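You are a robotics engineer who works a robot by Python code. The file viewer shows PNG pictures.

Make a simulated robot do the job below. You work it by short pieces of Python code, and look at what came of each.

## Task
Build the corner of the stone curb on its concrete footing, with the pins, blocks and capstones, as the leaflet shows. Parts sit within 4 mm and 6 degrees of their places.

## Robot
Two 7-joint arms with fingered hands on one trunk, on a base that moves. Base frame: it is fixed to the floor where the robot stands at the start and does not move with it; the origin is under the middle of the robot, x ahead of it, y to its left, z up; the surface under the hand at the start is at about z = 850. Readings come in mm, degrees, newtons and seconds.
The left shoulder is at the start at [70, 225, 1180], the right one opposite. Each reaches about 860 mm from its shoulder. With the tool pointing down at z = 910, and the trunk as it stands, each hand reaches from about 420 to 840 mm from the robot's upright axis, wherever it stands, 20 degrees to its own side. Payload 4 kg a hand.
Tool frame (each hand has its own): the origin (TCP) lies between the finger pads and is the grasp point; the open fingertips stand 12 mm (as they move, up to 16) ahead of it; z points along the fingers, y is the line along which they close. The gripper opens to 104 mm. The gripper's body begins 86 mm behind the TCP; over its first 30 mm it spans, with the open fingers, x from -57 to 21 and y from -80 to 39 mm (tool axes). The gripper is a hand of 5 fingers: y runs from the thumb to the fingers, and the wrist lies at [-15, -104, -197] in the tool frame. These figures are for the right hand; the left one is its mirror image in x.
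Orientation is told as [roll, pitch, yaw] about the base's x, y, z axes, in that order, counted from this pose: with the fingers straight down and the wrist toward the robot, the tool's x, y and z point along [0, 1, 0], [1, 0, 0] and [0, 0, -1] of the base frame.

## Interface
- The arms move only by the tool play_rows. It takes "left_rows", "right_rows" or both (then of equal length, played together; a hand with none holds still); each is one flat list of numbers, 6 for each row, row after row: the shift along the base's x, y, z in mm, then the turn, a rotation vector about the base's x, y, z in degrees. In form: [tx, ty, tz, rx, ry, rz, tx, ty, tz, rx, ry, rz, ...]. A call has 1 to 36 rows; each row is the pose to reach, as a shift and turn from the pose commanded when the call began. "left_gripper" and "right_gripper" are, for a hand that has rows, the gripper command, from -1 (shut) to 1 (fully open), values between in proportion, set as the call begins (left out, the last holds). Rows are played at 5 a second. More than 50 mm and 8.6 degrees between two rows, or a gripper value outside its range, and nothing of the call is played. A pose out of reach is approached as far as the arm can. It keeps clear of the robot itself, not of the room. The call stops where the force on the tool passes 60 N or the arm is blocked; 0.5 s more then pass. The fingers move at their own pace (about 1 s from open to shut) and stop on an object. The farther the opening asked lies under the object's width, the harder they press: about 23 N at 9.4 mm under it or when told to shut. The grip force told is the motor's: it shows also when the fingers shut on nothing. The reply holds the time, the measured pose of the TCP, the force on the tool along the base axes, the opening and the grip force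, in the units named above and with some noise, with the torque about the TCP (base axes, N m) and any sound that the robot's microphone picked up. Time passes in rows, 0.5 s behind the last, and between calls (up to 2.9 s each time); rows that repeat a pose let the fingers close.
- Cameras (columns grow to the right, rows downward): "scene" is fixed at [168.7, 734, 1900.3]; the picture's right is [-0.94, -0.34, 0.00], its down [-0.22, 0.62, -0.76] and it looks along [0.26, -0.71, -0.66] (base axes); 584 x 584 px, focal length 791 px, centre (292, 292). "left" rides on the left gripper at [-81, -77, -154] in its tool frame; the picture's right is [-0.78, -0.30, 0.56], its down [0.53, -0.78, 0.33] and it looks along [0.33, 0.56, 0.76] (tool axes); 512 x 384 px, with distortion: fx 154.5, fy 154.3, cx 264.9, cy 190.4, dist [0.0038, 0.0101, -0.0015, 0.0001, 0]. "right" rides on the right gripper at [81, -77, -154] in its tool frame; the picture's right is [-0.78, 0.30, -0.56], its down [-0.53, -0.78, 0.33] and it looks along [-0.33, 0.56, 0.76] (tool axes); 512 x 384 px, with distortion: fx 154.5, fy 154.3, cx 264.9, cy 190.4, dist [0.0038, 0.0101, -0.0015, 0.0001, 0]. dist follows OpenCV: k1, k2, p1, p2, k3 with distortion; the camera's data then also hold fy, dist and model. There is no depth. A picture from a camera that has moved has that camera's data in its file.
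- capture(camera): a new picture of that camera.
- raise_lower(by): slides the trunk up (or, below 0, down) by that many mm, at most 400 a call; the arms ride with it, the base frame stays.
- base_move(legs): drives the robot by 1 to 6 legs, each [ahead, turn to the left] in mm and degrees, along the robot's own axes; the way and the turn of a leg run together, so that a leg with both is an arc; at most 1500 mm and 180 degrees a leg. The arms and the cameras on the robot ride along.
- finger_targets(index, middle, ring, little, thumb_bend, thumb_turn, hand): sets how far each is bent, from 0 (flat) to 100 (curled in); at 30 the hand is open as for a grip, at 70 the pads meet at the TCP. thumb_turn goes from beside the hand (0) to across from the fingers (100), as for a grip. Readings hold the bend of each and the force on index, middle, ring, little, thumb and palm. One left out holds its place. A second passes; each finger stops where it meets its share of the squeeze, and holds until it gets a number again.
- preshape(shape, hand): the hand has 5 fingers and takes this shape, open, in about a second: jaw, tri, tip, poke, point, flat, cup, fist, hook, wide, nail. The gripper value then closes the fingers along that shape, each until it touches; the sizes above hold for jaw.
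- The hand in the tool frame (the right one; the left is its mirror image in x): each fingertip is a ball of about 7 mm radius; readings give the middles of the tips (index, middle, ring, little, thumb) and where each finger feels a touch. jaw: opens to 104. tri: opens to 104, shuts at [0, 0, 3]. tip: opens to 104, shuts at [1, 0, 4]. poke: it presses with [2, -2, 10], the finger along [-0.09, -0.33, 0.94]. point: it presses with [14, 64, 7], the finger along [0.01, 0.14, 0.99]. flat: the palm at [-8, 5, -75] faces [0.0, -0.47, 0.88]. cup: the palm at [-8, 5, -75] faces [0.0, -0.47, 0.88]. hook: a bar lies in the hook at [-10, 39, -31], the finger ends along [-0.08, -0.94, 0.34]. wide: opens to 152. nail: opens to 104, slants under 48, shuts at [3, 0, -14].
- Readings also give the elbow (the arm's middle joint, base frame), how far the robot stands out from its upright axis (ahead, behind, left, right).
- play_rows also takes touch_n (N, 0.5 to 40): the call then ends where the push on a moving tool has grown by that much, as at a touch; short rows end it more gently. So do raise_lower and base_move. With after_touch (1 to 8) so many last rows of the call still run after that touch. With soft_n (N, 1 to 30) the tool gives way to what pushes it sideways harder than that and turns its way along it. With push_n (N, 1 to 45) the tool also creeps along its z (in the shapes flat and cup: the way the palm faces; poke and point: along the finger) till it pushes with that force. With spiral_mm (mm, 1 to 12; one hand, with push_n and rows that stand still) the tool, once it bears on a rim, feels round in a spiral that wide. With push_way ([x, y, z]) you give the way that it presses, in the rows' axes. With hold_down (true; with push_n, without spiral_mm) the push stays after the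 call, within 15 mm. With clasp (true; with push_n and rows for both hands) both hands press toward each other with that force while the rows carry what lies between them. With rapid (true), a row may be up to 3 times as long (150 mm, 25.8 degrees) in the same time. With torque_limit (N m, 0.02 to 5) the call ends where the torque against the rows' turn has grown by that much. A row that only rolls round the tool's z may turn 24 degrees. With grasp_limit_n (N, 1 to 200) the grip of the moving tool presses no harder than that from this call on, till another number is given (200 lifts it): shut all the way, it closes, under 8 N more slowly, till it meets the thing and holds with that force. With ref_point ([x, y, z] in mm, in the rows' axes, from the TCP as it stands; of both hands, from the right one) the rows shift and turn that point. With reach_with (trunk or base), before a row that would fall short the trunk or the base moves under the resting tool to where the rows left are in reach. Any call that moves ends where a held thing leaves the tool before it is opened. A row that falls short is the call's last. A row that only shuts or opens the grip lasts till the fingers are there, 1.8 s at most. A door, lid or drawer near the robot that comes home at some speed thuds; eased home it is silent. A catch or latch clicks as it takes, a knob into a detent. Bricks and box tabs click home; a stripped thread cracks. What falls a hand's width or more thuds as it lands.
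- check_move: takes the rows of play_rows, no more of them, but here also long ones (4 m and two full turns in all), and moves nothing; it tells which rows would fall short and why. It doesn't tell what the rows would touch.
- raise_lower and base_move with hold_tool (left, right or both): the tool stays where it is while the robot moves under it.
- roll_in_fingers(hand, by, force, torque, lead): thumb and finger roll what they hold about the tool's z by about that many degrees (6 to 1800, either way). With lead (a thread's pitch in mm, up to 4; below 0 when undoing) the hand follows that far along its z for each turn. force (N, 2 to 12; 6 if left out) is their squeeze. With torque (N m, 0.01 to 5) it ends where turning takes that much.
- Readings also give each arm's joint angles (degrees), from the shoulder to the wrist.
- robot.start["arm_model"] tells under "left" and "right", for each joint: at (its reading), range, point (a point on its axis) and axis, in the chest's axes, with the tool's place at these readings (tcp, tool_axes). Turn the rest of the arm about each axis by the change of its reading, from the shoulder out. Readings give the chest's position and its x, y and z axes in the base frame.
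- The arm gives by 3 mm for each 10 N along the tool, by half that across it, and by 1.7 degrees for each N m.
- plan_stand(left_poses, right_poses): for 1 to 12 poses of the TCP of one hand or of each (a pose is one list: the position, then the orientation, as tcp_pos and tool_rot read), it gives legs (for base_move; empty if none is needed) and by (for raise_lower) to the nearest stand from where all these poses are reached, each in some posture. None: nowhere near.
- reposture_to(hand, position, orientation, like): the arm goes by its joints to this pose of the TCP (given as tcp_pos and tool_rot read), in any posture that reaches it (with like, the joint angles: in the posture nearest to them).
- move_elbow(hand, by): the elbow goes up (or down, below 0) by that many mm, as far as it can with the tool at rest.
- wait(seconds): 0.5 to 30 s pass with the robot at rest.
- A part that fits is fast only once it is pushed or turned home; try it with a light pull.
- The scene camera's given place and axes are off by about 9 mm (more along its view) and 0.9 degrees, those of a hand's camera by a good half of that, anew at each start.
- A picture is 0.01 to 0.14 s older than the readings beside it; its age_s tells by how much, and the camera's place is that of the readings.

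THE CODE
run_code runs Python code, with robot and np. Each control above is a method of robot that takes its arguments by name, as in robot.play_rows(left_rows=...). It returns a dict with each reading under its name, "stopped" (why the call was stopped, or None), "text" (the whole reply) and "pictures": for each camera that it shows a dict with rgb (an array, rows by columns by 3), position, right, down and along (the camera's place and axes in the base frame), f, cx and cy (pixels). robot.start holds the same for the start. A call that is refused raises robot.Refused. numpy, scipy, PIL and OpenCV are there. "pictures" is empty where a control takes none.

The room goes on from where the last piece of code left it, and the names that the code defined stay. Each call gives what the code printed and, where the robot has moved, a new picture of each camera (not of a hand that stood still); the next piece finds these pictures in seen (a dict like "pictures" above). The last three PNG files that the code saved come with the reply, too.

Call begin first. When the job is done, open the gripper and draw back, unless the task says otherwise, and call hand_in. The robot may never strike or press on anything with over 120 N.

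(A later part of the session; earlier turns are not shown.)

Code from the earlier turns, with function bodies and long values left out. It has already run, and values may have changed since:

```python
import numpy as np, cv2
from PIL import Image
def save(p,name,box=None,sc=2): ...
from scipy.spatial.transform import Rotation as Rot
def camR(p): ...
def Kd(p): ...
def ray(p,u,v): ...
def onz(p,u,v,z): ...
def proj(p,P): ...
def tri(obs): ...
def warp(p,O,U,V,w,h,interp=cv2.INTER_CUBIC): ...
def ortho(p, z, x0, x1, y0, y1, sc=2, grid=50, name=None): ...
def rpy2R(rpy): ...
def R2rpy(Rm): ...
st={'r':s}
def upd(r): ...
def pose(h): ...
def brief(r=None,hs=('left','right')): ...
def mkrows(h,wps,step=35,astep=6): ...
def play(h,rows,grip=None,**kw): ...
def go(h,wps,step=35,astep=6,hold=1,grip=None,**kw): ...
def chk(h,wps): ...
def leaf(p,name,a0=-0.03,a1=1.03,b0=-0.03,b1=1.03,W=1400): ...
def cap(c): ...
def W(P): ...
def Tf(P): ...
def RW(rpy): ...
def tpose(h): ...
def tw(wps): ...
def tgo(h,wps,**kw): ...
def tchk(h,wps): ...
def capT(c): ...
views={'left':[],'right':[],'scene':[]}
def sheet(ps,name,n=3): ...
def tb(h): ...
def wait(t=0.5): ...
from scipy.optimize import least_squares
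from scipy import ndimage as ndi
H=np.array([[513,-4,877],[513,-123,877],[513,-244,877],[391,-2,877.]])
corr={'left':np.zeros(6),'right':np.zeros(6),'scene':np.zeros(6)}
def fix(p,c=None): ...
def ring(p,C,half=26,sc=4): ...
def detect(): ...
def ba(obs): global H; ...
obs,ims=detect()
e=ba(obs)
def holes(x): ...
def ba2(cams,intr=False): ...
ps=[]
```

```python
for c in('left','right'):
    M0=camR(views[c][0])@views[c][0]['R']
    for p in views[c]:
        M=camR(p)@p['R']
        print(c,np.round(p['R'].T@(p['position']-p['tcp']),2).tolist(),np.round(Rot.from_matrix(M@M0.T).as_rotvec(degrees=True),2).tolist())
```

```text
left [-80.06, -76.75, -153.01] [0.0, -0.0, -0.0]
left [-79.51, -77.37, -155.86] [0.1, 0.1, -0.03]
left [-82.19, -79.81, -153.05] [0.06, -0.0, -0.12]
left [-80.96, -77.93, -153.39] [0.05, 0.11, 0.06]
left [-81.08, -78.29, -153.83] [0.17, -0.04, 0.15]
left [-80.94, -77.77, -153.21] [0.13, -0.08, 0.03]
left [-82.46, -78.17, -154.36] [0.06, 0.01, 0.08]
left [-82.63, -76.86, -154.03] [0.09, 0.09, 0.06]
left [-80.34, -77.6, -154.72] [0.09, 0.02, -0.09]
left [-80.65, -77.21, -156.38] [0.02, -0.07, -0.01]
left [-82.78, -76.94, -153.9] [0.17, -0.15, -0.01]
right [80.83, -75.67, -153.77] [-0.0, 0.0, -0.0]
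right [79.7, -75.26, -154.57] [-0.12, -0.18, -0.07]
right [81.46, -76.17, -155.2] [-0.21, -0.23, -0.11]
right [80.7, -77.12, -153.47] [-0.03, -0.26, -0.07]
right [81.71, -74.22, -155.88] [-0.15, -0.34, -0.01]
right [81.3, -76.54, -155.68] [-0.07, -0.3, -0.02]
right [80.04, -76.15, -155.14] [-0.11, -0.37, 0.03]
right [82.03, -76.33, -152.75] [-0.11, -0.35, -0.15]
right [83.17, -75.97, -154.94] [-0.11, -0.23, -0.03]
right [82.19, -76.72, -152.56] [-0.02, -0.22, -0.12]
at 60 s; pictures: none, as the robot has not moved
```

```python
mount={}
for c in('left','right'):
    Ms=[camR(p)@p['R'] for p in views[c]]
    U,_,Vt=np.linalg.svd(np.mean(Ms,0)); mount[c]=(np.array([81 if c=='right' else -81,-77,-154.]),U@Vt)
raw={c:[dict(p) for p in views[c]] for c in views}
def blend(p,a,b=0):
    q=dict(p);c=p['cam']
    if c=='scene': return q
    q['position']=(1-a)*p['position']+a*(p['tcp']+p['R']@mount[c][0])
    q['right'],q['down'],q['along']=(1-b)*camR(p)+b*(mount[c][1]@p['R'].T)
    return q
for a,b in[(0,0),(0.5,0),(1,0),(1,1),(-1,0)]:
    for c in('left','right'): views[c]=[blend(p,a,b) for p in raw[c]]
    print(a,b); e=ba(obs)
```

```text
0 0
68 rms 0.4122154474450623 max 1.7796003418571331
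{'left': [-2.44, 4.28, -3.34, 0.39, -0.45, -0.59], 'right': [4.96, 0.77, -7.24, -0.26, 0.15, -0.56], 'scene': [7.18, -6.61, 11.1, -0.14, -0.02, 0.21]}
[[508.23, -4.49, 896.93], [508.29, -123.99, 896.19], [508.66, -243.79, 894.99], [388.62, -4.44, 896.48]]
[0.57, 0.57, 0.54, 0.1, 0.08, 0.07, 0.91, 0.97, 0.58, 0.14, 0.14, 0.11, 7.76, 8.05, 6.45, 0.32, 0.3, 0.32, 0.23, 0.22, 0.73, 0.22, 0.18, 0.78, 0.27, 0.3, 0.9, 0.22, 0.2, 0.75]
0.5 0
68 rms 0.2689699583501141 max 0.9359485154494678
{'left': [-1.43, 5.45, -3.94, 0.24, -0.26, -0.46], 'right': [4.43, -0.85, -6.62, -0.09, 0.05, -0.39], 'scene': [3.76, -5.02, 7.38, -0.19, -0.13, 0.45]}
[[508.38, -4.43, 895.67], [508.56, -124.39, 895.33], [508.81, -244.12, 895.29], [388.52, -4.67, 895.58]]
[0.52, 0.54, 0.5, 0.09, 0.07, 0.07, 0.76, 0.92, 0.55, 0.14, 0.12, 0.1, 6.97, 7.49, 5.94, 0.3, 0.27, 0.29, 0.21, 0.21, 0.71, 0.2, 0.18, 0.72, 0.25, 0.25, 0.86, 0.2, 0.19, 0.74]
1 0
68 rms 0.45310236852140884 max 1.674547282985259
{'left': [0.0, 6.21, -4.48, 0.14, -0.06, -0.45], 'right': [3.4, -1.29, -5.76, -0.04, -0.08, -0.27], 'scene': [1.36, -2.1, 3.76, -0.28, -0.21, 0.64]}
[[508.44, -4.52, 894.06], [508.65, -124.94, 894.25], [508.8, -244.43, 895.37], [388.3, -4.97, 894.14]]
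[0.68, 0.63, 0.68, 0.11, 0.1, 0.07, 0.93, 0.92, 0.63, 0.14, 0.14, 0.1, 6.72, 6.91, 5.62, 0.28, 0.26, 0.29, 0.24, 0.24, 0.82, 0.22, 0.22, 0.85, 0.28, 0.25, 0.99, 0.23, 0.24, 0.86]
1 1
68 rms 0.4543631142049412 max 1.7624620637424189
{'left': [-0.92, 5.85, -5.55, 0.12, -0.11, -0.41], 'right': [4.35, -2.22, -6.88, 0.07, -0.06, -0.22], 'scene': [1.85, -0.96, 2.53, -0.37, -0.2, 0.63]}
[[508.29, -4.73, 895.24], [508.64, -125.17, 895.34], [508.83, -244.91, 896.5], [388.06, -5.0, 895.18]]
[0.6, 0.69, 0.54, 0.11, 0.09, 0.08, 0.83, 0.98, 0.59, 0.16, 0.13, 0.11, 6.85, 6.81, 5.62, 0.27, 0.26, 0.29, 0.25, 0.24, 0.77, 0.22, 0.22, 0.77, 0.3, 0.25, 0.9, 0.24, 0.29, 0.78]
-1 0
68 rms 1.0730491143370018 max 5.803082386635253
{'left': [-3.91, 2.36, -3.07, 0.72, -0.61, -0.7], 'right': [7.59, 2.41, -8.24, -0.46, 0.61, -0.76], 'scene': [13.33, -11.12, 17.87, 0.02, 0.21, -0.06]}
[[507.69, -3.71, 899.74], [507.92, -122.65, 897.97], [508.81, -242.59, 894.73], [388.66, -3.62, 898.91]]
[0.77, 0.88, 0.7, 0.16, 0.12, 0.08, 1.22, 1.23, 0.71, 0.18, 0.2, 0.14, 9.54, 9.63, 7.57, 0.39, 0.37, 0.38, 0.26, 0.26, 0.87, 0.29, 0.25, 0.96, 0.36, 0.42, 1.13, 0.32, 0.26, 0.99]
at 60 s; pictures: none, as the robot has not moved
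```

```python
TG={'left':[([510,60,1080],[0,0,0]),([520,-40,1000],[0,0,0]),([540,-80,960],[0,0,0]),([480,-60,1000],[0,0,-45]),([470,-100,1020],[0,0,-90]),([520,-60,960],[0,0,-90]),([560,-60,1020],[0,0,-110]),([450,-100,1060],[0,20,-30]),([470,-20,1040],[-20,15,0]),([500,60,960],[0,0,0]),([480,330,1080],[0,0,0])],
'right':[([510,-330,1080],[0,0,0]),([520,-230,1000],[0,0,0]),([530,-170,980],[0,0,0]),([480,-190,1000],[0,0,45]),([470,-130,1020],[0,0,90]),([520,-170,970],[0,0,90]),([450,-130,1060],[0,20,30]),([470,-220,1040],[20,15,0]),([500,-290,980],[0,0,0]),([540,-330,1040],[0,0,-25])]}
CM={}
for c in TG:
    C=[np.array(TG[c][0][0],float)]
    for i in range(1,len(TG[c])): C.append(C[-1]+np.array(TG[c][i][0])-raw[c][i-1]['tcp'])
    C=np.array(C);M=np.array([p['tcp'] for p in raw[c]]);K=np.array([p['position']-p['R']@mount[c][0] for p in raw[c]])
    C+=((M+K)/2-C).mean(0);CM[c]=C
    print(c,'M-C sd',(M-C).std(0).round(2).tolist(),'K-C sd',(K-C).std(0).round(2).tolist(),'M-K',(M-K).std(0).round(2).tolist())
for wc,wm in[(0,0.5),(1/3,1/3),(0.5,0.2),(0.5,0.0),(0.7,0.1),(1,0)]:
    for c in TG:
        views[c]=[]
        for p,C in zip(raw[c],CM[c]):
            q=dict(p);q['position']=(1-wc-wm)*p['position']+wm*(p['tcp']+p['R']@mount[c][0])+wc*(C+p['R']@mount[c][0]);views[c].append(q)
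    print(wc,wm); e=ba(obs)
```

```text
left M-C sd [0.83, 1.73, 1.61] K-C sd [0.98, 1.51, 0.82] M-K [0.8, 1.17, 1.06]
right M-C sd [1.11, 1.15, 1.07] K-C sd [0.74, 1.52, 0.49] M-K [0.75, 1.17, 1.07]
0 0.5
68 rms 0.2689699629857198 max 0.9359493597206665
{'left': [-1.43, 5.45, -3.94, 0.24, -0.26, -0.46], 'right': [4.43, -0.85, -6.62, -0.09, 0.05, -0.39], 'scene': [3.76, -5.02, 7.38, -0.19, -0.13, 0.45]}
[[508.38, -4.43, 895.67], [508.56, -124.39, 895.33], [508.81, -244.12, 895.29], [388.52, -4.67, 895.58]]
[0.52, 0.54, 0.5, 0.09, 0.07, 0.07, 0.76, 0.92, 0.55, 0.14, 0.12, 0.1, 6.97, 7.49, 5.94, 0.3, 0.27, 0.29, 0.21, 0.21, 0.71, 0.2, 0.18, 0.72, 0.25, 0.25, 0.86, 0.2, 0.19, 0.74]
0.3333333333333333 0.3333333333333333
68 rms 0.3139354794545127 max 1.0791641630807192
{'left': [-2.66, 5.49, -3.32, 0.28, -0.45, -0.4], 'right': [4.78, -0.71, -6.61, -0.08, 0.08, -0.47], 'scene': [1.99, -7.67, 7.1, -0.08, -0.19, 0.53]}
[[508.68, -4.21, 895.5], [508.81, -124.41, 895.26], [509.16, -244.34, 894.93], [388.78, -4.71, 895.9]]
[0.57, 0.61, 0.52, 0.1, 0.08, 0.07, 0.86, 1.03, 0.54, 0.16, 0.13, 0.1, 6.8, 8.3, 6.16, 0.33, 0.26, 0.3, 0.23, 0.23, 0.7, 0.21, 0.2, 0.72, 0.24, 0.23, 0.85, 0.23, 0.22, 0.75]
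0.5 0.2
68 rms 0.38400889433156565 max 1.5259045419016672
{'left': [-3.57, 5.37, -2.95, 0.33, -0.59, -0.38], 'right': [4.99, -0.57, -6.71, -0.08, 0.09, -0.52], 'scene': [1.66, -8.69, 6.88, -0.04, -0.19, 0.52]}
[[508.82, -4.09, 895.54], [508.91, -124.33, 895.25], [509.27, -244.4, 894.78], [388.88, -4.63, 896.04]]
[0.58, 0.65, 0.53, 0.11, 0.09, 0.08, 0.87, 1.06, 0.55, 0.16, 0.13, 0.1, 6.81, 8.61, 6.22, 0.34, 0.26, 0.3, 0.23, 0.23, 0.7, 0.22, 0.19, 0.73, 0.25, 0.24, 0.85, 0.24, 0.23, 0.75]
0.5 0.0
68 rms 0.4000374950197582 max 1.2383553214593235
{'left': [-4.37, 4.51, -2.75, 0.46, -0.7, -0.43], 'right': [5.25, -0.35, -7.15, -0.09, 0.12, -0.57], 'scene': [2.92, -10.18, 7.82, 0.01, -0.15, 0.45]}
[[508.87, -4.13, 896.17], [508.91, -124.24, 895.53], [509.32, -244.33, 894.76], [388.93, -4.57, 896.54]]
[0.56, 0.65, 0.53, 0.11, 0.08, 0.09, 0.92, 1.06, 0.56, 0.16, 0.14, 0.11, 6.94, 8.95, 6.37, 0.36, 0.27, 0.3, 0.24, 0.21, 0.7, 0.22, 0.19, 0.77, 0.27, 0.24, 0.86, 0.24, 0.2, 0.78]
0.7 0.1
68 rms 0.4902494147128528 max 2.133106845079652
{'left': [-4.32, 5.41, -2.72, 0.36, -0.69, -0.37], 'right': [5.23, -0.24, -6.76, -0.13, 0.12, -0.57], 'scene': [1.31, -8.95, 5.98, -0.03, -0.2, 0.52]}
[[508.96, -3.89, 895.48], [509.05, -124.25, 895.07], [509.4, -244.47, 894.59], [388.95, -4.48, 895.95]]
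[0.61, 0.71, 0.54, 0.12, 0.09, 0.1, 0.89, 1.11, 0.58, 0.17, 0.14, 0.11, 6.81, 8.7, 6.19, 0.35, 0.26, 0.31, 0.24, 0.24, 0.72, 0.22, 0.19, 0.74, 0.28, 0.26, 0.88, 0.24, 0.24, 0.78]
1 0
68 rms 0.6736362025150227 max 3.088307035225398
{'left': [-5.12, 5.59, -2.56, 0.38, -0.77, -0.35], 'right': [5.64, 0.36, -6.77, -0.23, 0.16, -0.63], 'scene': [0.74, -8.76, 4.12, -0.03, -0.21, 0.52]}
[[509.18, -3.49, 895.26], [509.32, -124.18, 894.65], [509.66, -244.65, 894.24], [389.02, -4.23, 895.6]]
[0.66, 0.8, 0.57, 0.13, 0.1, 0.12, 0.98, 1.22, 0.62, 0.18, 0.15, 0.11, 6.82, 8.68, 6.07, 0.34, 0.26, 0.31, 0.25, 0.26, 0.78, 0.24, 0.21, 0.79, 0.33, 0.31, 0.97, 0.25, 0.26, 0.85]
at 60 s; pictures: none, as the robot has not moved
```

```python
for c in('left','right'): views[c]=[blend(p,0.5,0.3) for p in raw[c]]
e=ba(obs); obs,ims=detect(); x=ba2(['left','right'],False)
corr['left']=x[4:10];corr['right']=x[13:19];H=holes(x[:4]);print(np.round(H,2).tolist())
PP={'left':x[11:13],'right':x[20:22]}
def good(p):
    q=fix(blend(p,0.5,0.3))
    if p['cam']!='scene':
        q['cx']=q['cx']+PP[p['cam']][0];q['cy']=q['cy']+PP[p['cam']][1]
        k=p['position']-p['R']@mount[p['cam']][0]; q['tcp']=(k+p['tcp'])/2
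    return q
def look(c): return good(capT(c))
# scene
so=[o for o in obs if o[0]=='scene']
f=least_squares(lambda c:np.r_[np.ravel([(proj(fix(views['scene'][0],c),H[o[2]])-o[3])/0.15 for o in so]),c[:3]/[6,6,10],c[3:]/0.6],np.zeros(6));corr['scene']=f.x;print(f.x)
G={c:[good(p) for p in raw[c]] for c in raw}
ortho(G['scene'][0],895,280,950,-620,400,sc=1.4,name='a.png')
ortho(G['right'][9],895,380,900,-620,-80,sc=2.2,name='b.png')
ortho(G['left'][10],895,280,900,-50,400,sc=2,name='c.png');
```

```text
68 rms 0.24479641888879497 max 0.8602838565565207
{'left': [-1.65, 5.38, -4.38, 0.23, -0.27, -0.44], 'right': [4.72, -1.07, -6.97, -0.07, 0.06, -0.37], 'scene': [3.72, -4.75, 6.09, -0.21, -0.13, 0.46]}
[[508.42, -4.44, 895.91], [508.55, -124.46, 895.7], [508.84, -244.3, 895.69], [388.4, -4.67, 895.86]]
[0.5, 0.55, 0.47, 0.09, 0.07, 0.08, 0.74, 0.9, 0.54, 0.13, 0.12, 0.1, 6.98, 7.38, 5.82, 0.29, 0.27, 0.29, 0.21, 0.21, 0.69, 0.19, 0.18, 0.69, 0.25, 0.25, 0.84, 0.2, 0.2, 0.72]
['left', 'right'] False cost 19.9 58 [508.35, -4.41, 895.05, 0.16, -1.1, 5.81, -4.25, 0.17, -0.14, -0.34, -0.0, -0.11, -0.09, 3.49, -2.08, -6.66, 0.09, -0.04, -0.25, 0.0, -0.28, -0.1] 
   sd [0.24, 0.2, 0.89, 0.08, 0.74, 0.59, 0.75, 0.1, 0.12, 0.08, 0.01, 0.23, 0.21]
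[[508.35, -4.41, 895.05], [508.68, -124.41, 895.05], [509.02, -244.41, 895.05], [388.35, -4.74, 895.05]]
[ 3.4 -3.3  6.9 -0.2 -0.1  0.5]
at 60 s; pictures: a.png, b.png, c.png
```

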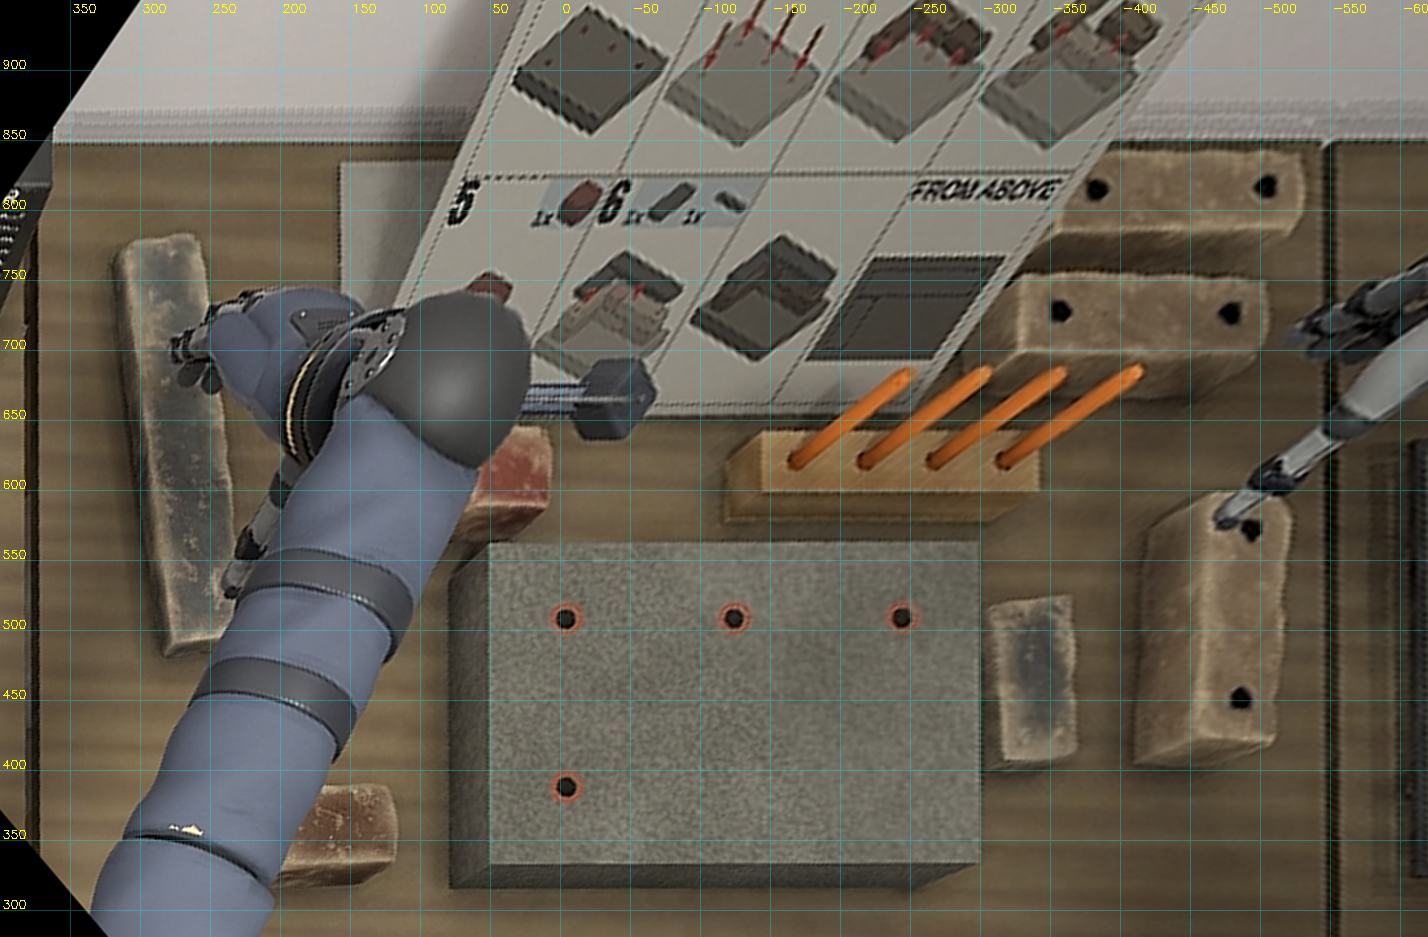

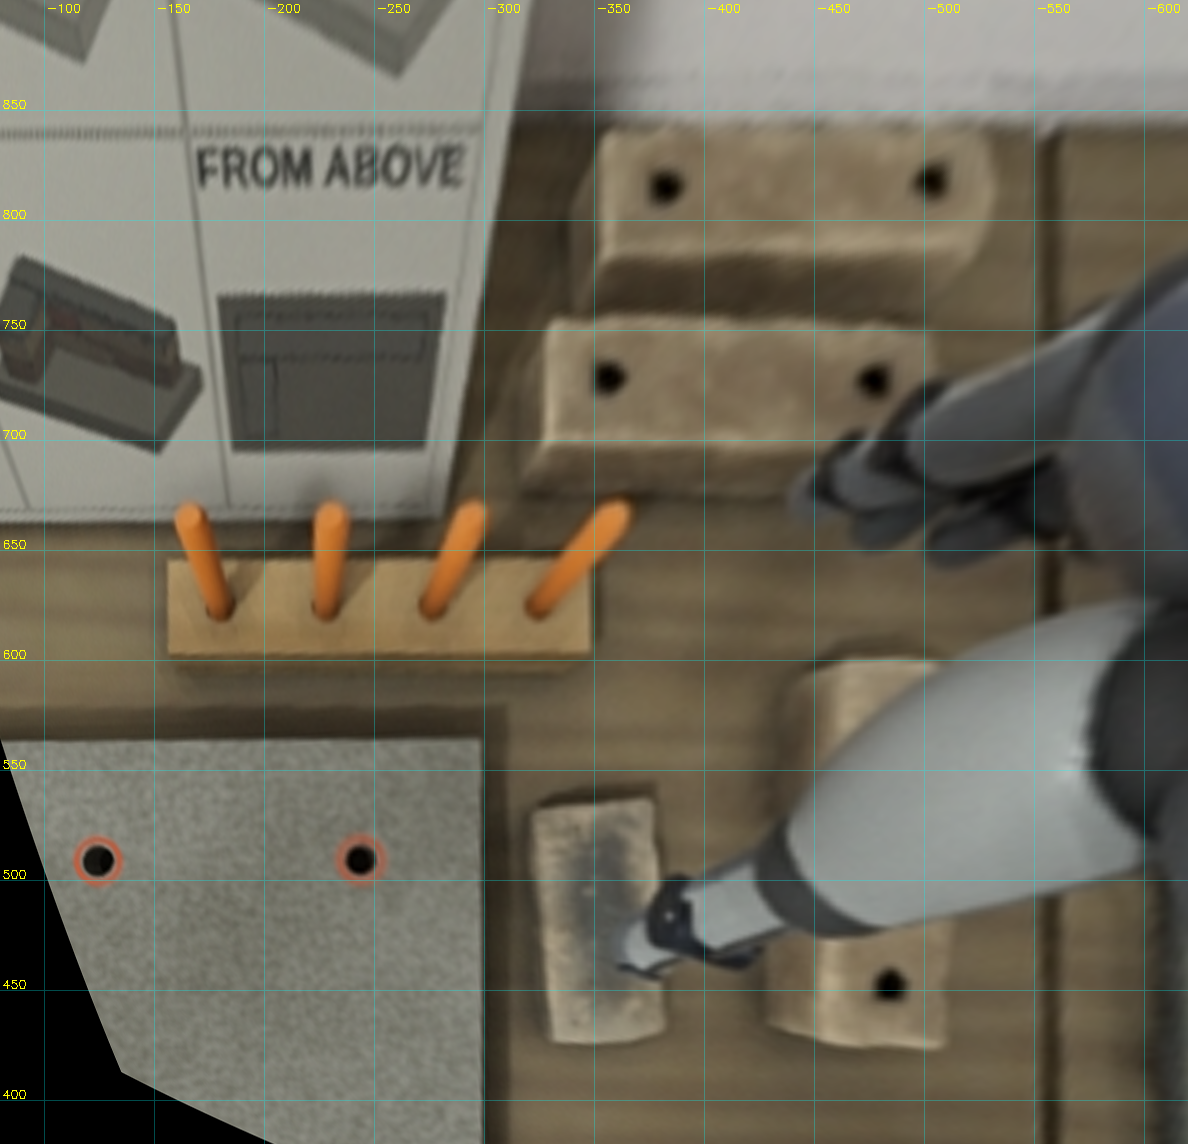

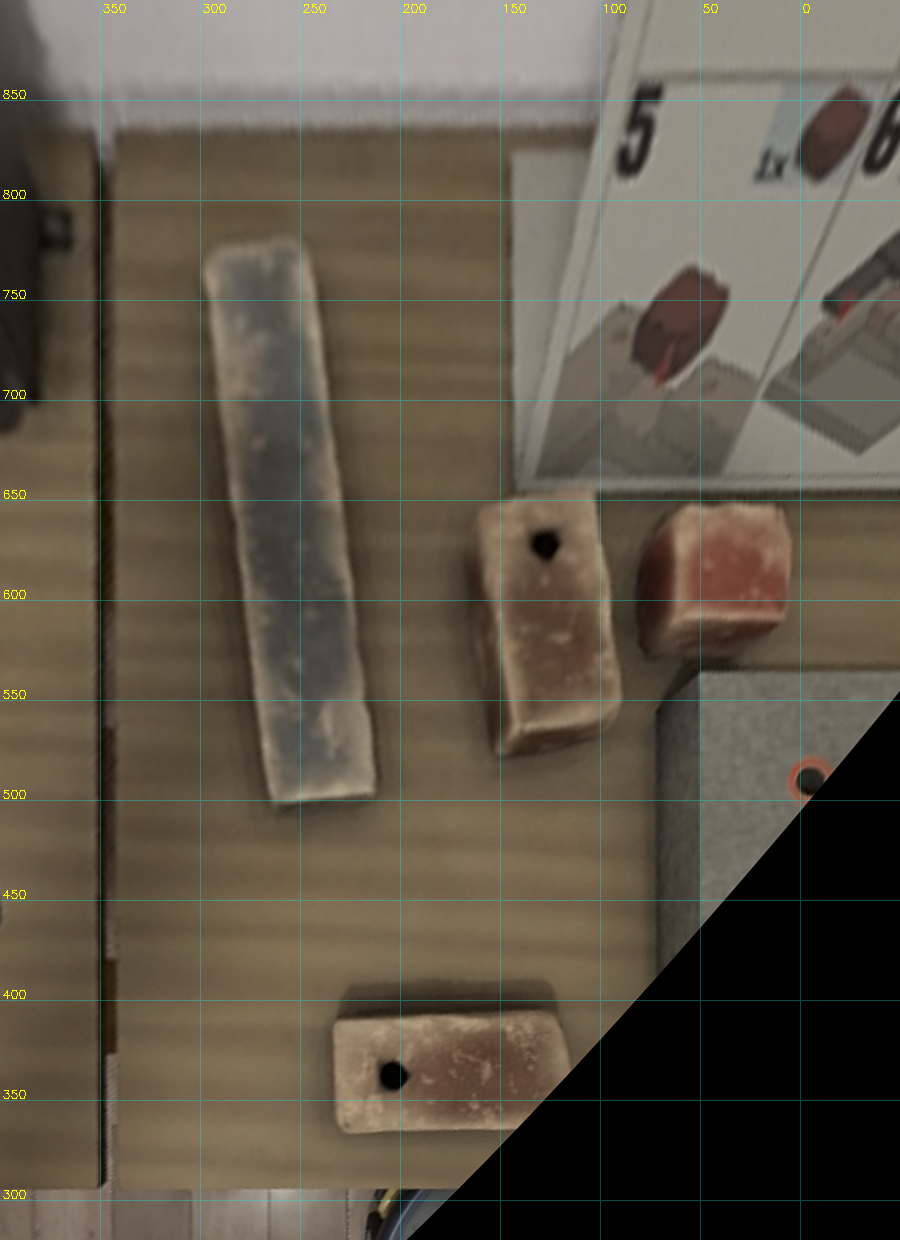

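```python
def side(p,C,z0,z1,half=20,sc=4):
    d=np.array([C[0],C[1]])-p['position'][:2];d/=np.linalg.norm(d);n=np.array([d[1],-d[0],0])
    im=warp(p,np.array([C[0],C[1],z1])-n*half,n/sc,[0,0,-1/sc],int(2*half*sc)+1,int((z1-z0)*sc)+1)
    return im,n
def orange(im):
    f=im.astype(float);return (f[...,0]-f[...,1])/(f[...,0]+15)
def pinfit(ps,C,z0,z1,half=14,show=None,verbose=True):
    C=np.array(C[:2],float);zm=(z0+z1)/2
    for it in range(2):
        A=[];b=[];ims=[];ws=[]
        for p in ps:
            im,n=side(p,C,z0,z1,half);o=orange(im);ims.append(im)
            for i in range(0,o.shape[0],4):
                row=ndi.gaussian_filter1d(o[i],1.5);j=row.argmax();pk=row[j]
                if pk<0.33: continue
                l=j;r_=j;bl=max(row[:max(j,1)].min(),0);br=max(row[j:].min(),0)
                tl=(pk+bl)/2;tr=(pk+br)/2
                while l>0 and row[l]>tl:l-=1
                while r_<len(row)-1 and row[r_]>tr:r_+=1
                if l==0 or r_==len(row)-1: continue
                w=(r_-l-1)/4
                if not 8.5<w<15: continue
                z=z1-i/4;off=(l+r_)/8-half
                A.append([n[0],n[1],n[0]*(z-zm),n[1]*(z-zm)]);b.append(off);ws.append(w)
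        A=np.array(A);b=np.array(b)
        f=least_squares(lambda x:np.r_[(A@x-b)/0.5,x[2:]/0.05],np.zeros(4),loss='soft_l1');x=f.x
        C=C+x[:2]
    if verbose: print('pin at z',zm,np.round(C,2).tolist(),'tilt deg',np.round(np.degrees(x[2:]),1).tolist(),'w',np.round(np.median(ws),1),'n',len(b),'rms',np.round(np.std(A@x-b),2))
    if show: Image.fromarray(np.hstack(ims)).save(show)
    return C,x[2:]
ps=[G['left'][i] for i in(0,1,2,8)]+[G['right'][i] for i in(9,)]+G['scene']
PIN=[]
for v in(-182,-230,-279,-327):
    C,t=pinfit(ps,[626,v],905,945);PIN.append(C)
ims=[side(p,PIN[1],840,1000,25)[0] for p in ps]
im=np.hstack(ims).copy()
for z in range(850,1000,10):
    cv2.line(im,(0,(1000-z)*4),(im.shape[1],(1000-z)*4),(0,255,255),1) if z%50==0 else None
    cv2.putText(im,str(z),(0,(1000-z)*4+4),0,0.4,(255,255,0),1)
Image.fromarray(im).save('a.png')
```

```text
pin at z 925.0 [628.8, -178.6] tilt deg [-2.1, -0.4] w 12.8 n 196 rms 0.44
pin at z 925.0 [629.2, -228.77] tilt deg [-2.4, 0.6] w 13.2 n 179 rms 0.39
pin at z 925.0 [630.06, -279.46] tilt deg [-0.1, -0.8] w 13.8 n 174 rms 0.35
pin at z 925.0 [629.44, -328.73] tilt deg [6.0, -6.8] w 13.2 n 156 rms 0.57
at 60 s; pictures: a.png
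```

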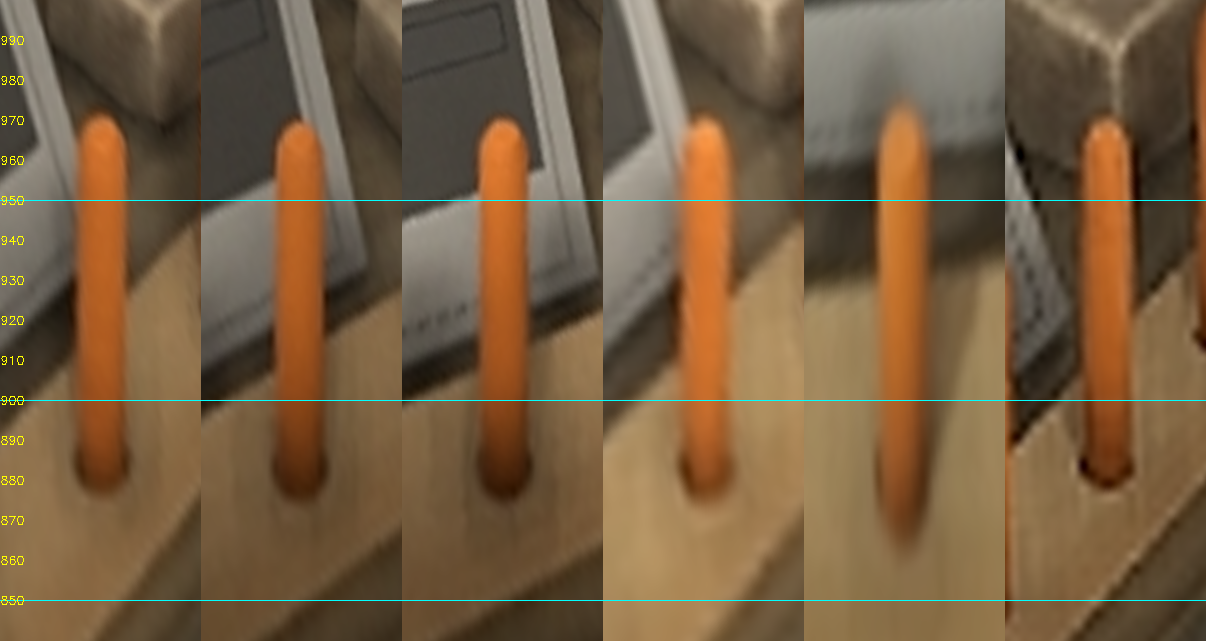

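```python
Z=[0]*6
def grip(h,g,n=3,**kw): return play(h,[Z]*n,g,**kw)
tab={}
for sh in('tri','jaw'):
    upd(robot.preshape(shape=sh,hand='right'))
    for g in(1,0.6,0.3,0,-0.4,-0.75):
        r=grip('right',g); print(sh,g,r['right_gripper_width'],r['right_fingertips'],r['right_bend'])
        tab[sh,g]=look('right')
sheet([tab[k]['rgb'][120:312,160:416] for k in tab],'a.png',6)
```

```text
tri 1 101.9 [[9.2, 58.1, 1.6], [-9.3, 59.3, 3.7], [-24.3, -6.8, -56.4], [-35.6, -7.9, -61.1], [-0.9, -60.2, 1.7]] [31.0, 30.0, 95.0, 96.0, 30.0, 97.0]
tri 0.6 82.0 [[8.3, 48.8, 3.7], [-8.7, 47.6, 4.0], [-25.0, -6.9, -54.3], [-36.7, -8.2, -61.5], [-0.6, -49.4, 3.1]] [38.0, 39.0, 95.0, 96.0, 39.0, 98.0]
tri 0.3 66.9 [[9.2, 40.8, 3.6], [-8.3, 41.1, 4.1], [-25.0, -6.9, -54.3], [-36.1, -8.4, -62.3], [0.7, -40.6, 3.9]] [44.0, 44.0, 95.0, 96.0, 45.0, 99.0]
tri 0 51.3 [[8.9, 33.4, 3.6], [-8.2, 32.8, 4.6], [-25.0, -6.9, -54.3], [-36.9, -7.6, -60.6], [0.3, -33.5, 3.0]] [50.0, 50.0, 95.0, 96.0, 50.0, 100.0]
tri -0.4 31.0 [[8.9, 22.2, 4.0], [-8.3, 22.1, 4.4], [-25.0, -7.0, -55.9], [-36.7, -7.8, -61.2], [0.5, -23.3, 3.5]] [58.0, 58.0, 95.0, 96.0, 58.0, 100.0]
tri -0.75 12.2 [[8.8, 13.2, 4.2], [-8.7, 12.9, 4.2], [-25.0, -7.0, -55.9], [-37.3, -8.1, -61.7], [0.2, -13.8, 3.2]] [65.0, 65.0, 95.0, 96.0, 65.0, 100.0]
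jaw 1 98.5 [[6.1, 58.5, 2.5], [-11.9, 58.2, 4.2], [-28.4, 58.8, 0.3], [-42.3, 56.9, -18.8], [0.4, -59.0, 2.1]] [30.0, 30.0, 30.0, 31.0, 34.0, 97.0]
jaw 0.6 82.3 [[6.3, 48.0, 3.4], [-11.7, 48.5, 3.7], [-27.7, 50.5, -0.2], [-42.7, 50.1, -14.9], [0.5, -49.7, 3.1]] [38.0, 38.0, 38.0, 38.0, 39.0, 99.0]
jaw 0.3 66.7 [[5.3, 41.2, 4.4], [-10.6, 40.9, 4.4], [-27.7, 41.6, -0.2], [-41.6, 41.0, -12.3], [-0.2, -40.8, 3.4]] [44.0, 44.0, 44.0, 45.0, 45.0, 99.0]
jaw 0 51.7 [[5.8, 32.7, 4.3], [-10.1, 33.2, 4.0], [-28.4, 33.9, -0.3], [-43.2, 35.5, -12.1], [-0.9, -33.9, 3.3]] [50.0, 50.0, 50.0, 50.0, 50.0, 100.0]
jaw -0.4 30.0 [[5.7, 22.0, 4.4], [-10.5, 22.3, 4.2], [-27.6, 23.4, -0.3], [-42.5, 25.2, -11.4], [0.2, -23.2, 2.5]] [59.0, 58.0, 58.0, 58.0, 59.0, 100.0]
jaw -0.75 13.1 [[6.4, 12.7, 3.7], [-10.9, 13.9, 4.3], [-27.7, 14.9, 0.2], [-43.1, 15.3, -12.0], [-0.1, -14.0, 3.3]] [66.0, 65.0, 65.0, 65.0, 65.0, 100.0]
at 78 s; pictures: scene, right, a.png
```

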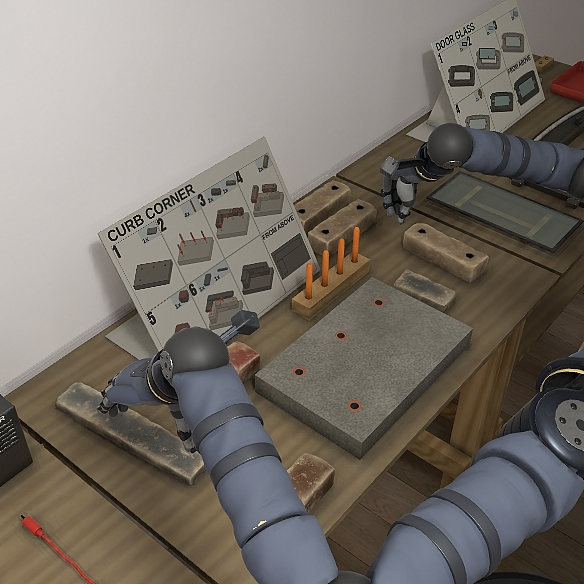

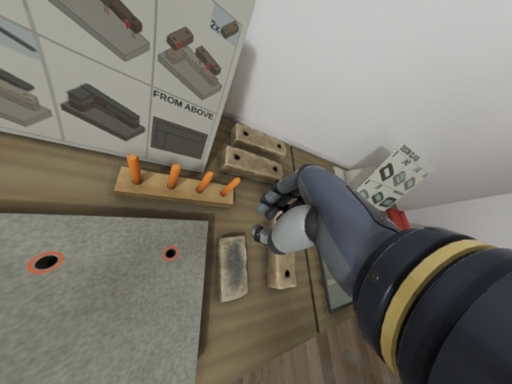

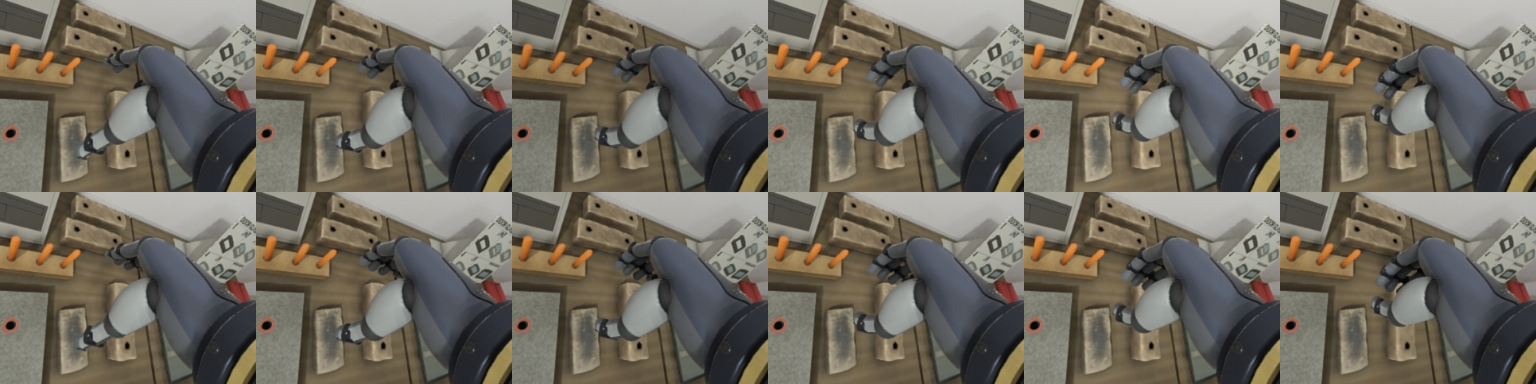

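```python
def est(h):
    p=look(h); return p['tcp'],p['R'],p
def fine(h,P,Q,tol=0.7,n=3,atol=0.35):
    Q=rpy2R(Q) if np.shape(Q)==(3,) else Q
    for i in range(n+1):
        t,Rm,p=est(h)
        d=np.array(P,float)-t;rv=Rot.from_matrix(Q@Rm.T).as_rotvec(degrees=True)
        if (np.abs(d).max()<tol and np.abs(rv).max()<atol) or i==n: break
        g=0.85
        play(h,[np.r_[W(d)*g,W(rv)*g]]*2)
    print('fine',h,i,'err',np.round(d,1).tolist(),np.round(rv,1).tolist())
    return p
def rel(h,d,rv=(0,0,0),n=None,hold=0,step=25,**kw):
    d=np.array(d,float);rv=np.array(rv,float)
    n=n or max(1,int(np.ceil(max(np.linalg.norm(d)/step,np.linalg.norm(rv)/6))))
    rows=[np.r_[W(d),W(rv)]*(i/n) for i in range(1,n+1)]
    rows+=rows[-1:]*hold
    r=play(h,rows,**kw)
    if r['stopped']: print('STOPPED',r['stopped'])
    return r
upd(robot.preshape(shape='tri',hand='right'))
tgo('right',[([600,-380,1020],[0,0,0])],grip=-0.1); pa=look('right')
tgo('right',[([629,-329,990],[0,0,0])]); pb=look('right'); tb('right')
for k in range(4):
    C,t=pinfit([pa,pb,G['left'][1],G['left'][2],G['scene'][0]],PIN[k],910,955,show='a%d.png'%k if k==3 else None)
save(pb,'b.png',(130,100,390,300),4)
```

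```text
t 81.3 right [ 628.4 -330.2  989.1] [-0.2  0.2 -0.3] F [0.3 0.1 0.1] T [-0.03, -0.0, 0.0] w 46.2 g 0.1 ff [0.1, 0.1, 0.0, 0.0, 0.0, 0.1] q [71, 40, -62, 88, 50, -76, 42] ch 1194.8 
pin at z 932.5 [629.13, -178.62] tilt deg [-0.9, -0.9] w 12.2 n 211 rms 0.35
pin at z 932.5 [629.72, -228.99] tilt deg [-0.1, 0.1] w 12.8 n 196 rms 0.33
pin at z 932.5 [629.89, -279.5] tilt deg [-0.5, 0.4] w 13.8 n 159 rms 0.44
pin at z 932.5 [631.02, -330.59] tilt deg [0.6, -0.9] w 13.2 n 129 rms 0.5
at 81 s; pictures: scene, right, a3.png, b.png
```

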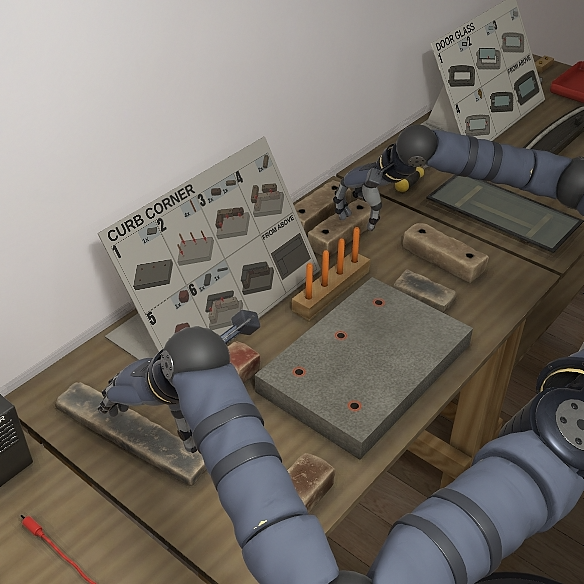

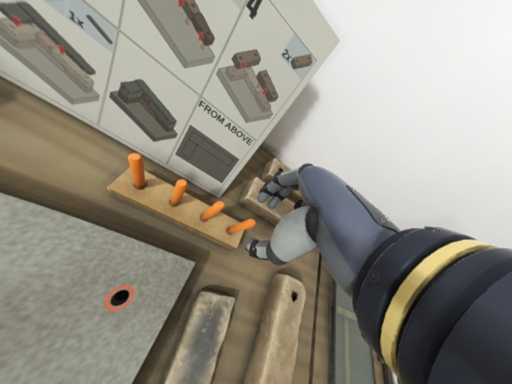

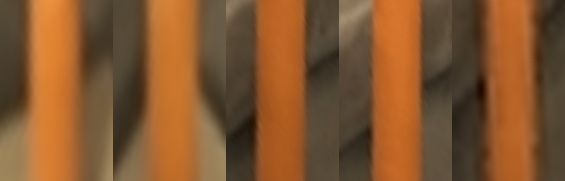

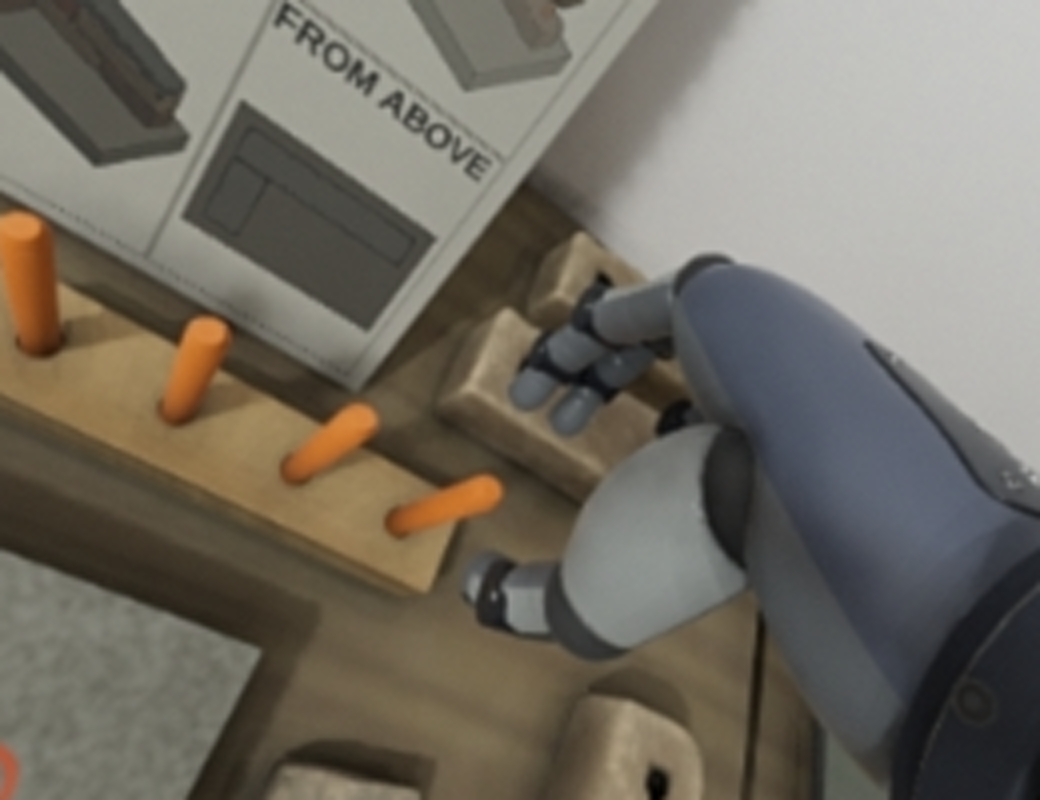

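```python
PIN=[np.array(a) for a in([629.3,-178.8],[629.7,-229.0],[630.0,-279.3],[630.4,-329.6])]
tgo('right',[([631.3,-329.6,948],[0,0,0])],step=12,grip=-0.3,touch_n=6); tb('right')
p=fine('right',[631.3,-329.6,948],[0,0,0]); save(p,'a.png',(190,150,330,280),5)
grip('right',-1,n=6,grasp_limit_n=14); tb('right'); print(st['r']['right_fingertips'])
p=look('right'); save(p,'b.png',(190,150,330,280),5)
```

```text
t 83.3 right [ 633.6 -328.8  949.9] [ 0.2 -0.1  0.3] F [-0.4  0.2 -0.2] T [-0.03, -0.0, 0.0] w 35.0 g 0.0 ff [0.0, 0.0, 0.1, 0.0, 0.0, 0.0] q [67, 40, -63, 86, 47, -72, 42] ch 1195.5 
fine right 3 err [1.2, -0.8, -1.5] [0.1, -0.3, 0.3]
t 87.5 right [ 630.8 -330.   948.9] [-0.2  0.3 -0.3] F ('m', [0.2, 0.0, 0.1]) T [-0.05, 0.0, -0.02] w 2.2 g 13.6 ff [8.6, 14.1, 0.0, 0.0, 10.1, 0.1] q [67, 40, -63, 87, 47, -72, 43] ch 1195.5 
    right_touch [[4.0, 1.7, 1.8], [-5.9, 5.6, 5.6], None, None, [-0.3, -4.7, 1.7]]
[[8.2, 0.0, 2.8], [-9.2, 9.1, 3.5], [-24.4, -6.2, -64.4], [-36.2, -6.9, -69.3], [1.3, -8.9, 1.5]]
at 88 s; pictures: scene, right, a.png, b.png
```

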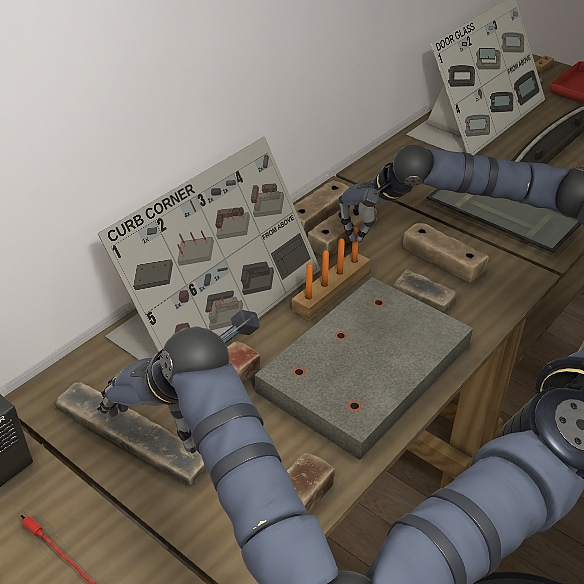

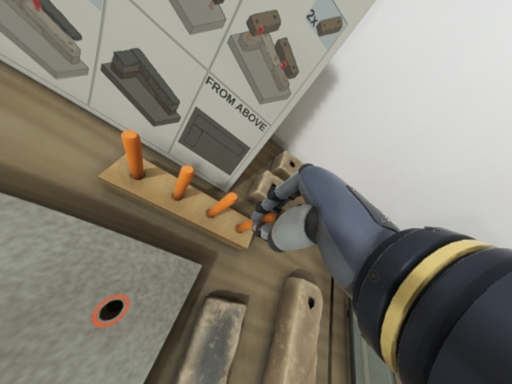

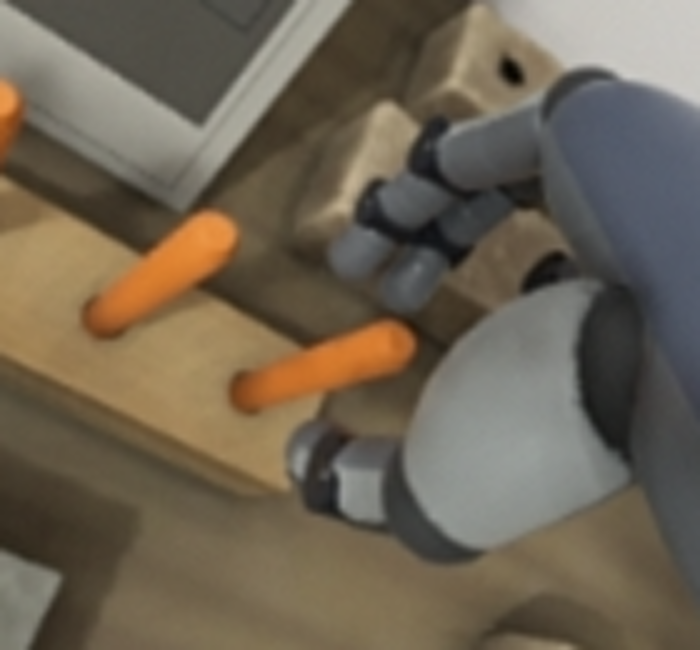

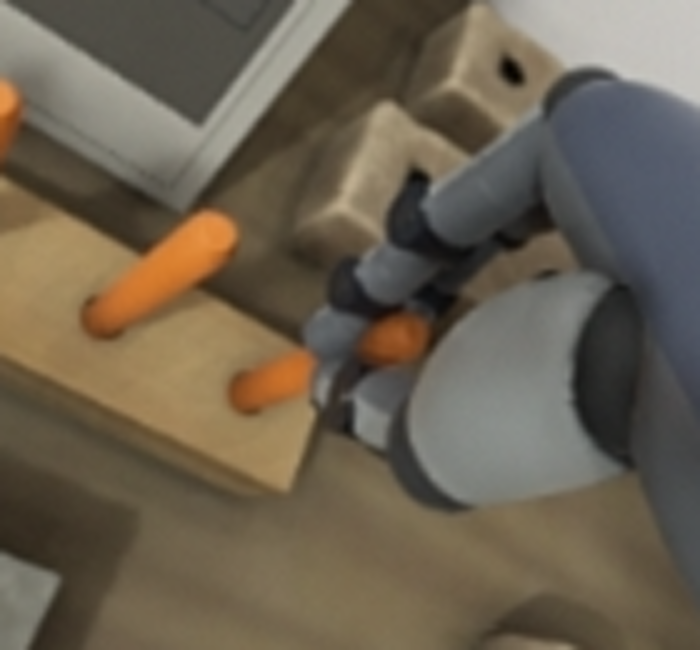

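```python
rel('right',[0,0,45],step=8); tb('right')
rel('right',[0,0,35],step=15); tb('right'); print(st['r']['right_fingertips'])
tgo('right',[([509,-244,1020],[0,0,0])],step=25); tb('right'); print(st['r']['right_fingertips'])
tgo('left',[([470,120,1060],[0,0,0]),([500,20,980],[0,0,-15])]); tb('left')
pl=look('left');pr=look('right');psn=look('scene')
t=pr['tcp'];print(t)
ims=[side(p,t,890,1050,25)[0] for p in(pl,pr,psn)]
def zlab(ims,z0,z1,name,sc=4):
    im=np.hstack(ims).copy()
    for z in range(int(np.ceil(z0/10)*10),int(z1),10):
        y=int((z1-z)*sc)
        for k in range(len(ims)): cv2.line(im,(k*ims[0].shape[1],y),(k*ims[0].shape[1]+12,y),(0,255,255),1)
        cv2.putText(im,str(z),(12,y+4),0,0.4,(255,255,0),1)
    for k in range(len(ims)):
        c=k*ims[0].shape[1]+ims[0].shape[1]//2; im[::6,c]=(0,255,255)
    Image.fromarray(im).save(name)
zlab(ims,890,1050,'a.png')
pinfit([pl,pr,psn],t,945,995)
```

```text
t 89.2 right [ 628.5 -330.3  995.7] [-0.1  0.3 -0.3] F [-0.4  1.4  0.1] T [-0.0, 0.01, 0.03] w 1.8 g 14.1 ff [3.9, 12.4, 0.0, 0.0, 10.9, 0.0] q [71, 40, -61, 88, 50, -78, 41] ch 1195.5 
    right_touch [[3.5, 1.3, 3.1], [-5.6, 5.8, 4.1], None, None, [-0.3, -3.4, 4.1]]
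t 90.2 right [ 628.5 -328.7 1030.3] [-0.1  0.3 -0.3] F [-0.3 -0.4 -0.3] T [-0.02, 0.0, -0.01] w 2.1 g 11.3 ff [6.7, 13.5, 0.1, 0.1, 8.3, 0.0] q [75, 40, -61, 88, 53, -81, 41] ch 1192.2 
    right_touch [[3.4, 2.2, 2.6], [-5.0, 7.4, 4.1], None, None, [-1.2, -3.6, 3.3]]
[[8.8, -0.1, 3.1], [-9.0, 9.8, 3.9], [-25.3, -4.1, -65.1], [-37.0, -4.4, -71.9], [0.3, -8.9, 1.5]]
t 92.1 right [ 510.2 -246.3 1017.8] [-0.1 -0.1  0.3] F [-1.1  0.2 -0.4] T [0.01, -0.01, 0.02] w 2.7 g 10.5 ff [8.6, 11.2, 0.0, 0.1, 6.9, 0.0] q [71, 40, -63, 115, 48, -94, 63] ch 1196.2 
    right_touch [[3.7, 1.3, 3.5], [-5.9, 7.7, 4.1], None, None, [0.0, -3.1, 3.0]]
[[9.0, 2.1, 4.1], [-9.1, 9.7, 3.7], [-25.3, -4.1, -65.1], [-37.0, -4.4, -71.9], [1.8, -7.1, 1.3]]
t 94.8 left [500.2  23.9 981.4] [ -0.2  -0.1 -14.8] F [-0.8 -0.5 -0.7] T [0.03, -0.02, 0.01] w 103.5 g 0.1 ff [0.1, 0.0, 0.0, 0.0, 0.0, 0.0] q [96, 47, -100, 117, 58, -64, 65] ch 1194.0 
    right_touch [[4.9, 3.1, 5.1], [-5.8, 8.2, 4.6], None, None, [0.2, -1.7, 2.6]]
[ 510.2 -244.4 1019. ]
pin at z 970.0 [507.73, -241.99] tilt deg [10.4, -7.6] w 13.2 n 109 rms 0.38
at 95 s; pictures: scene, right, left, a.png
```

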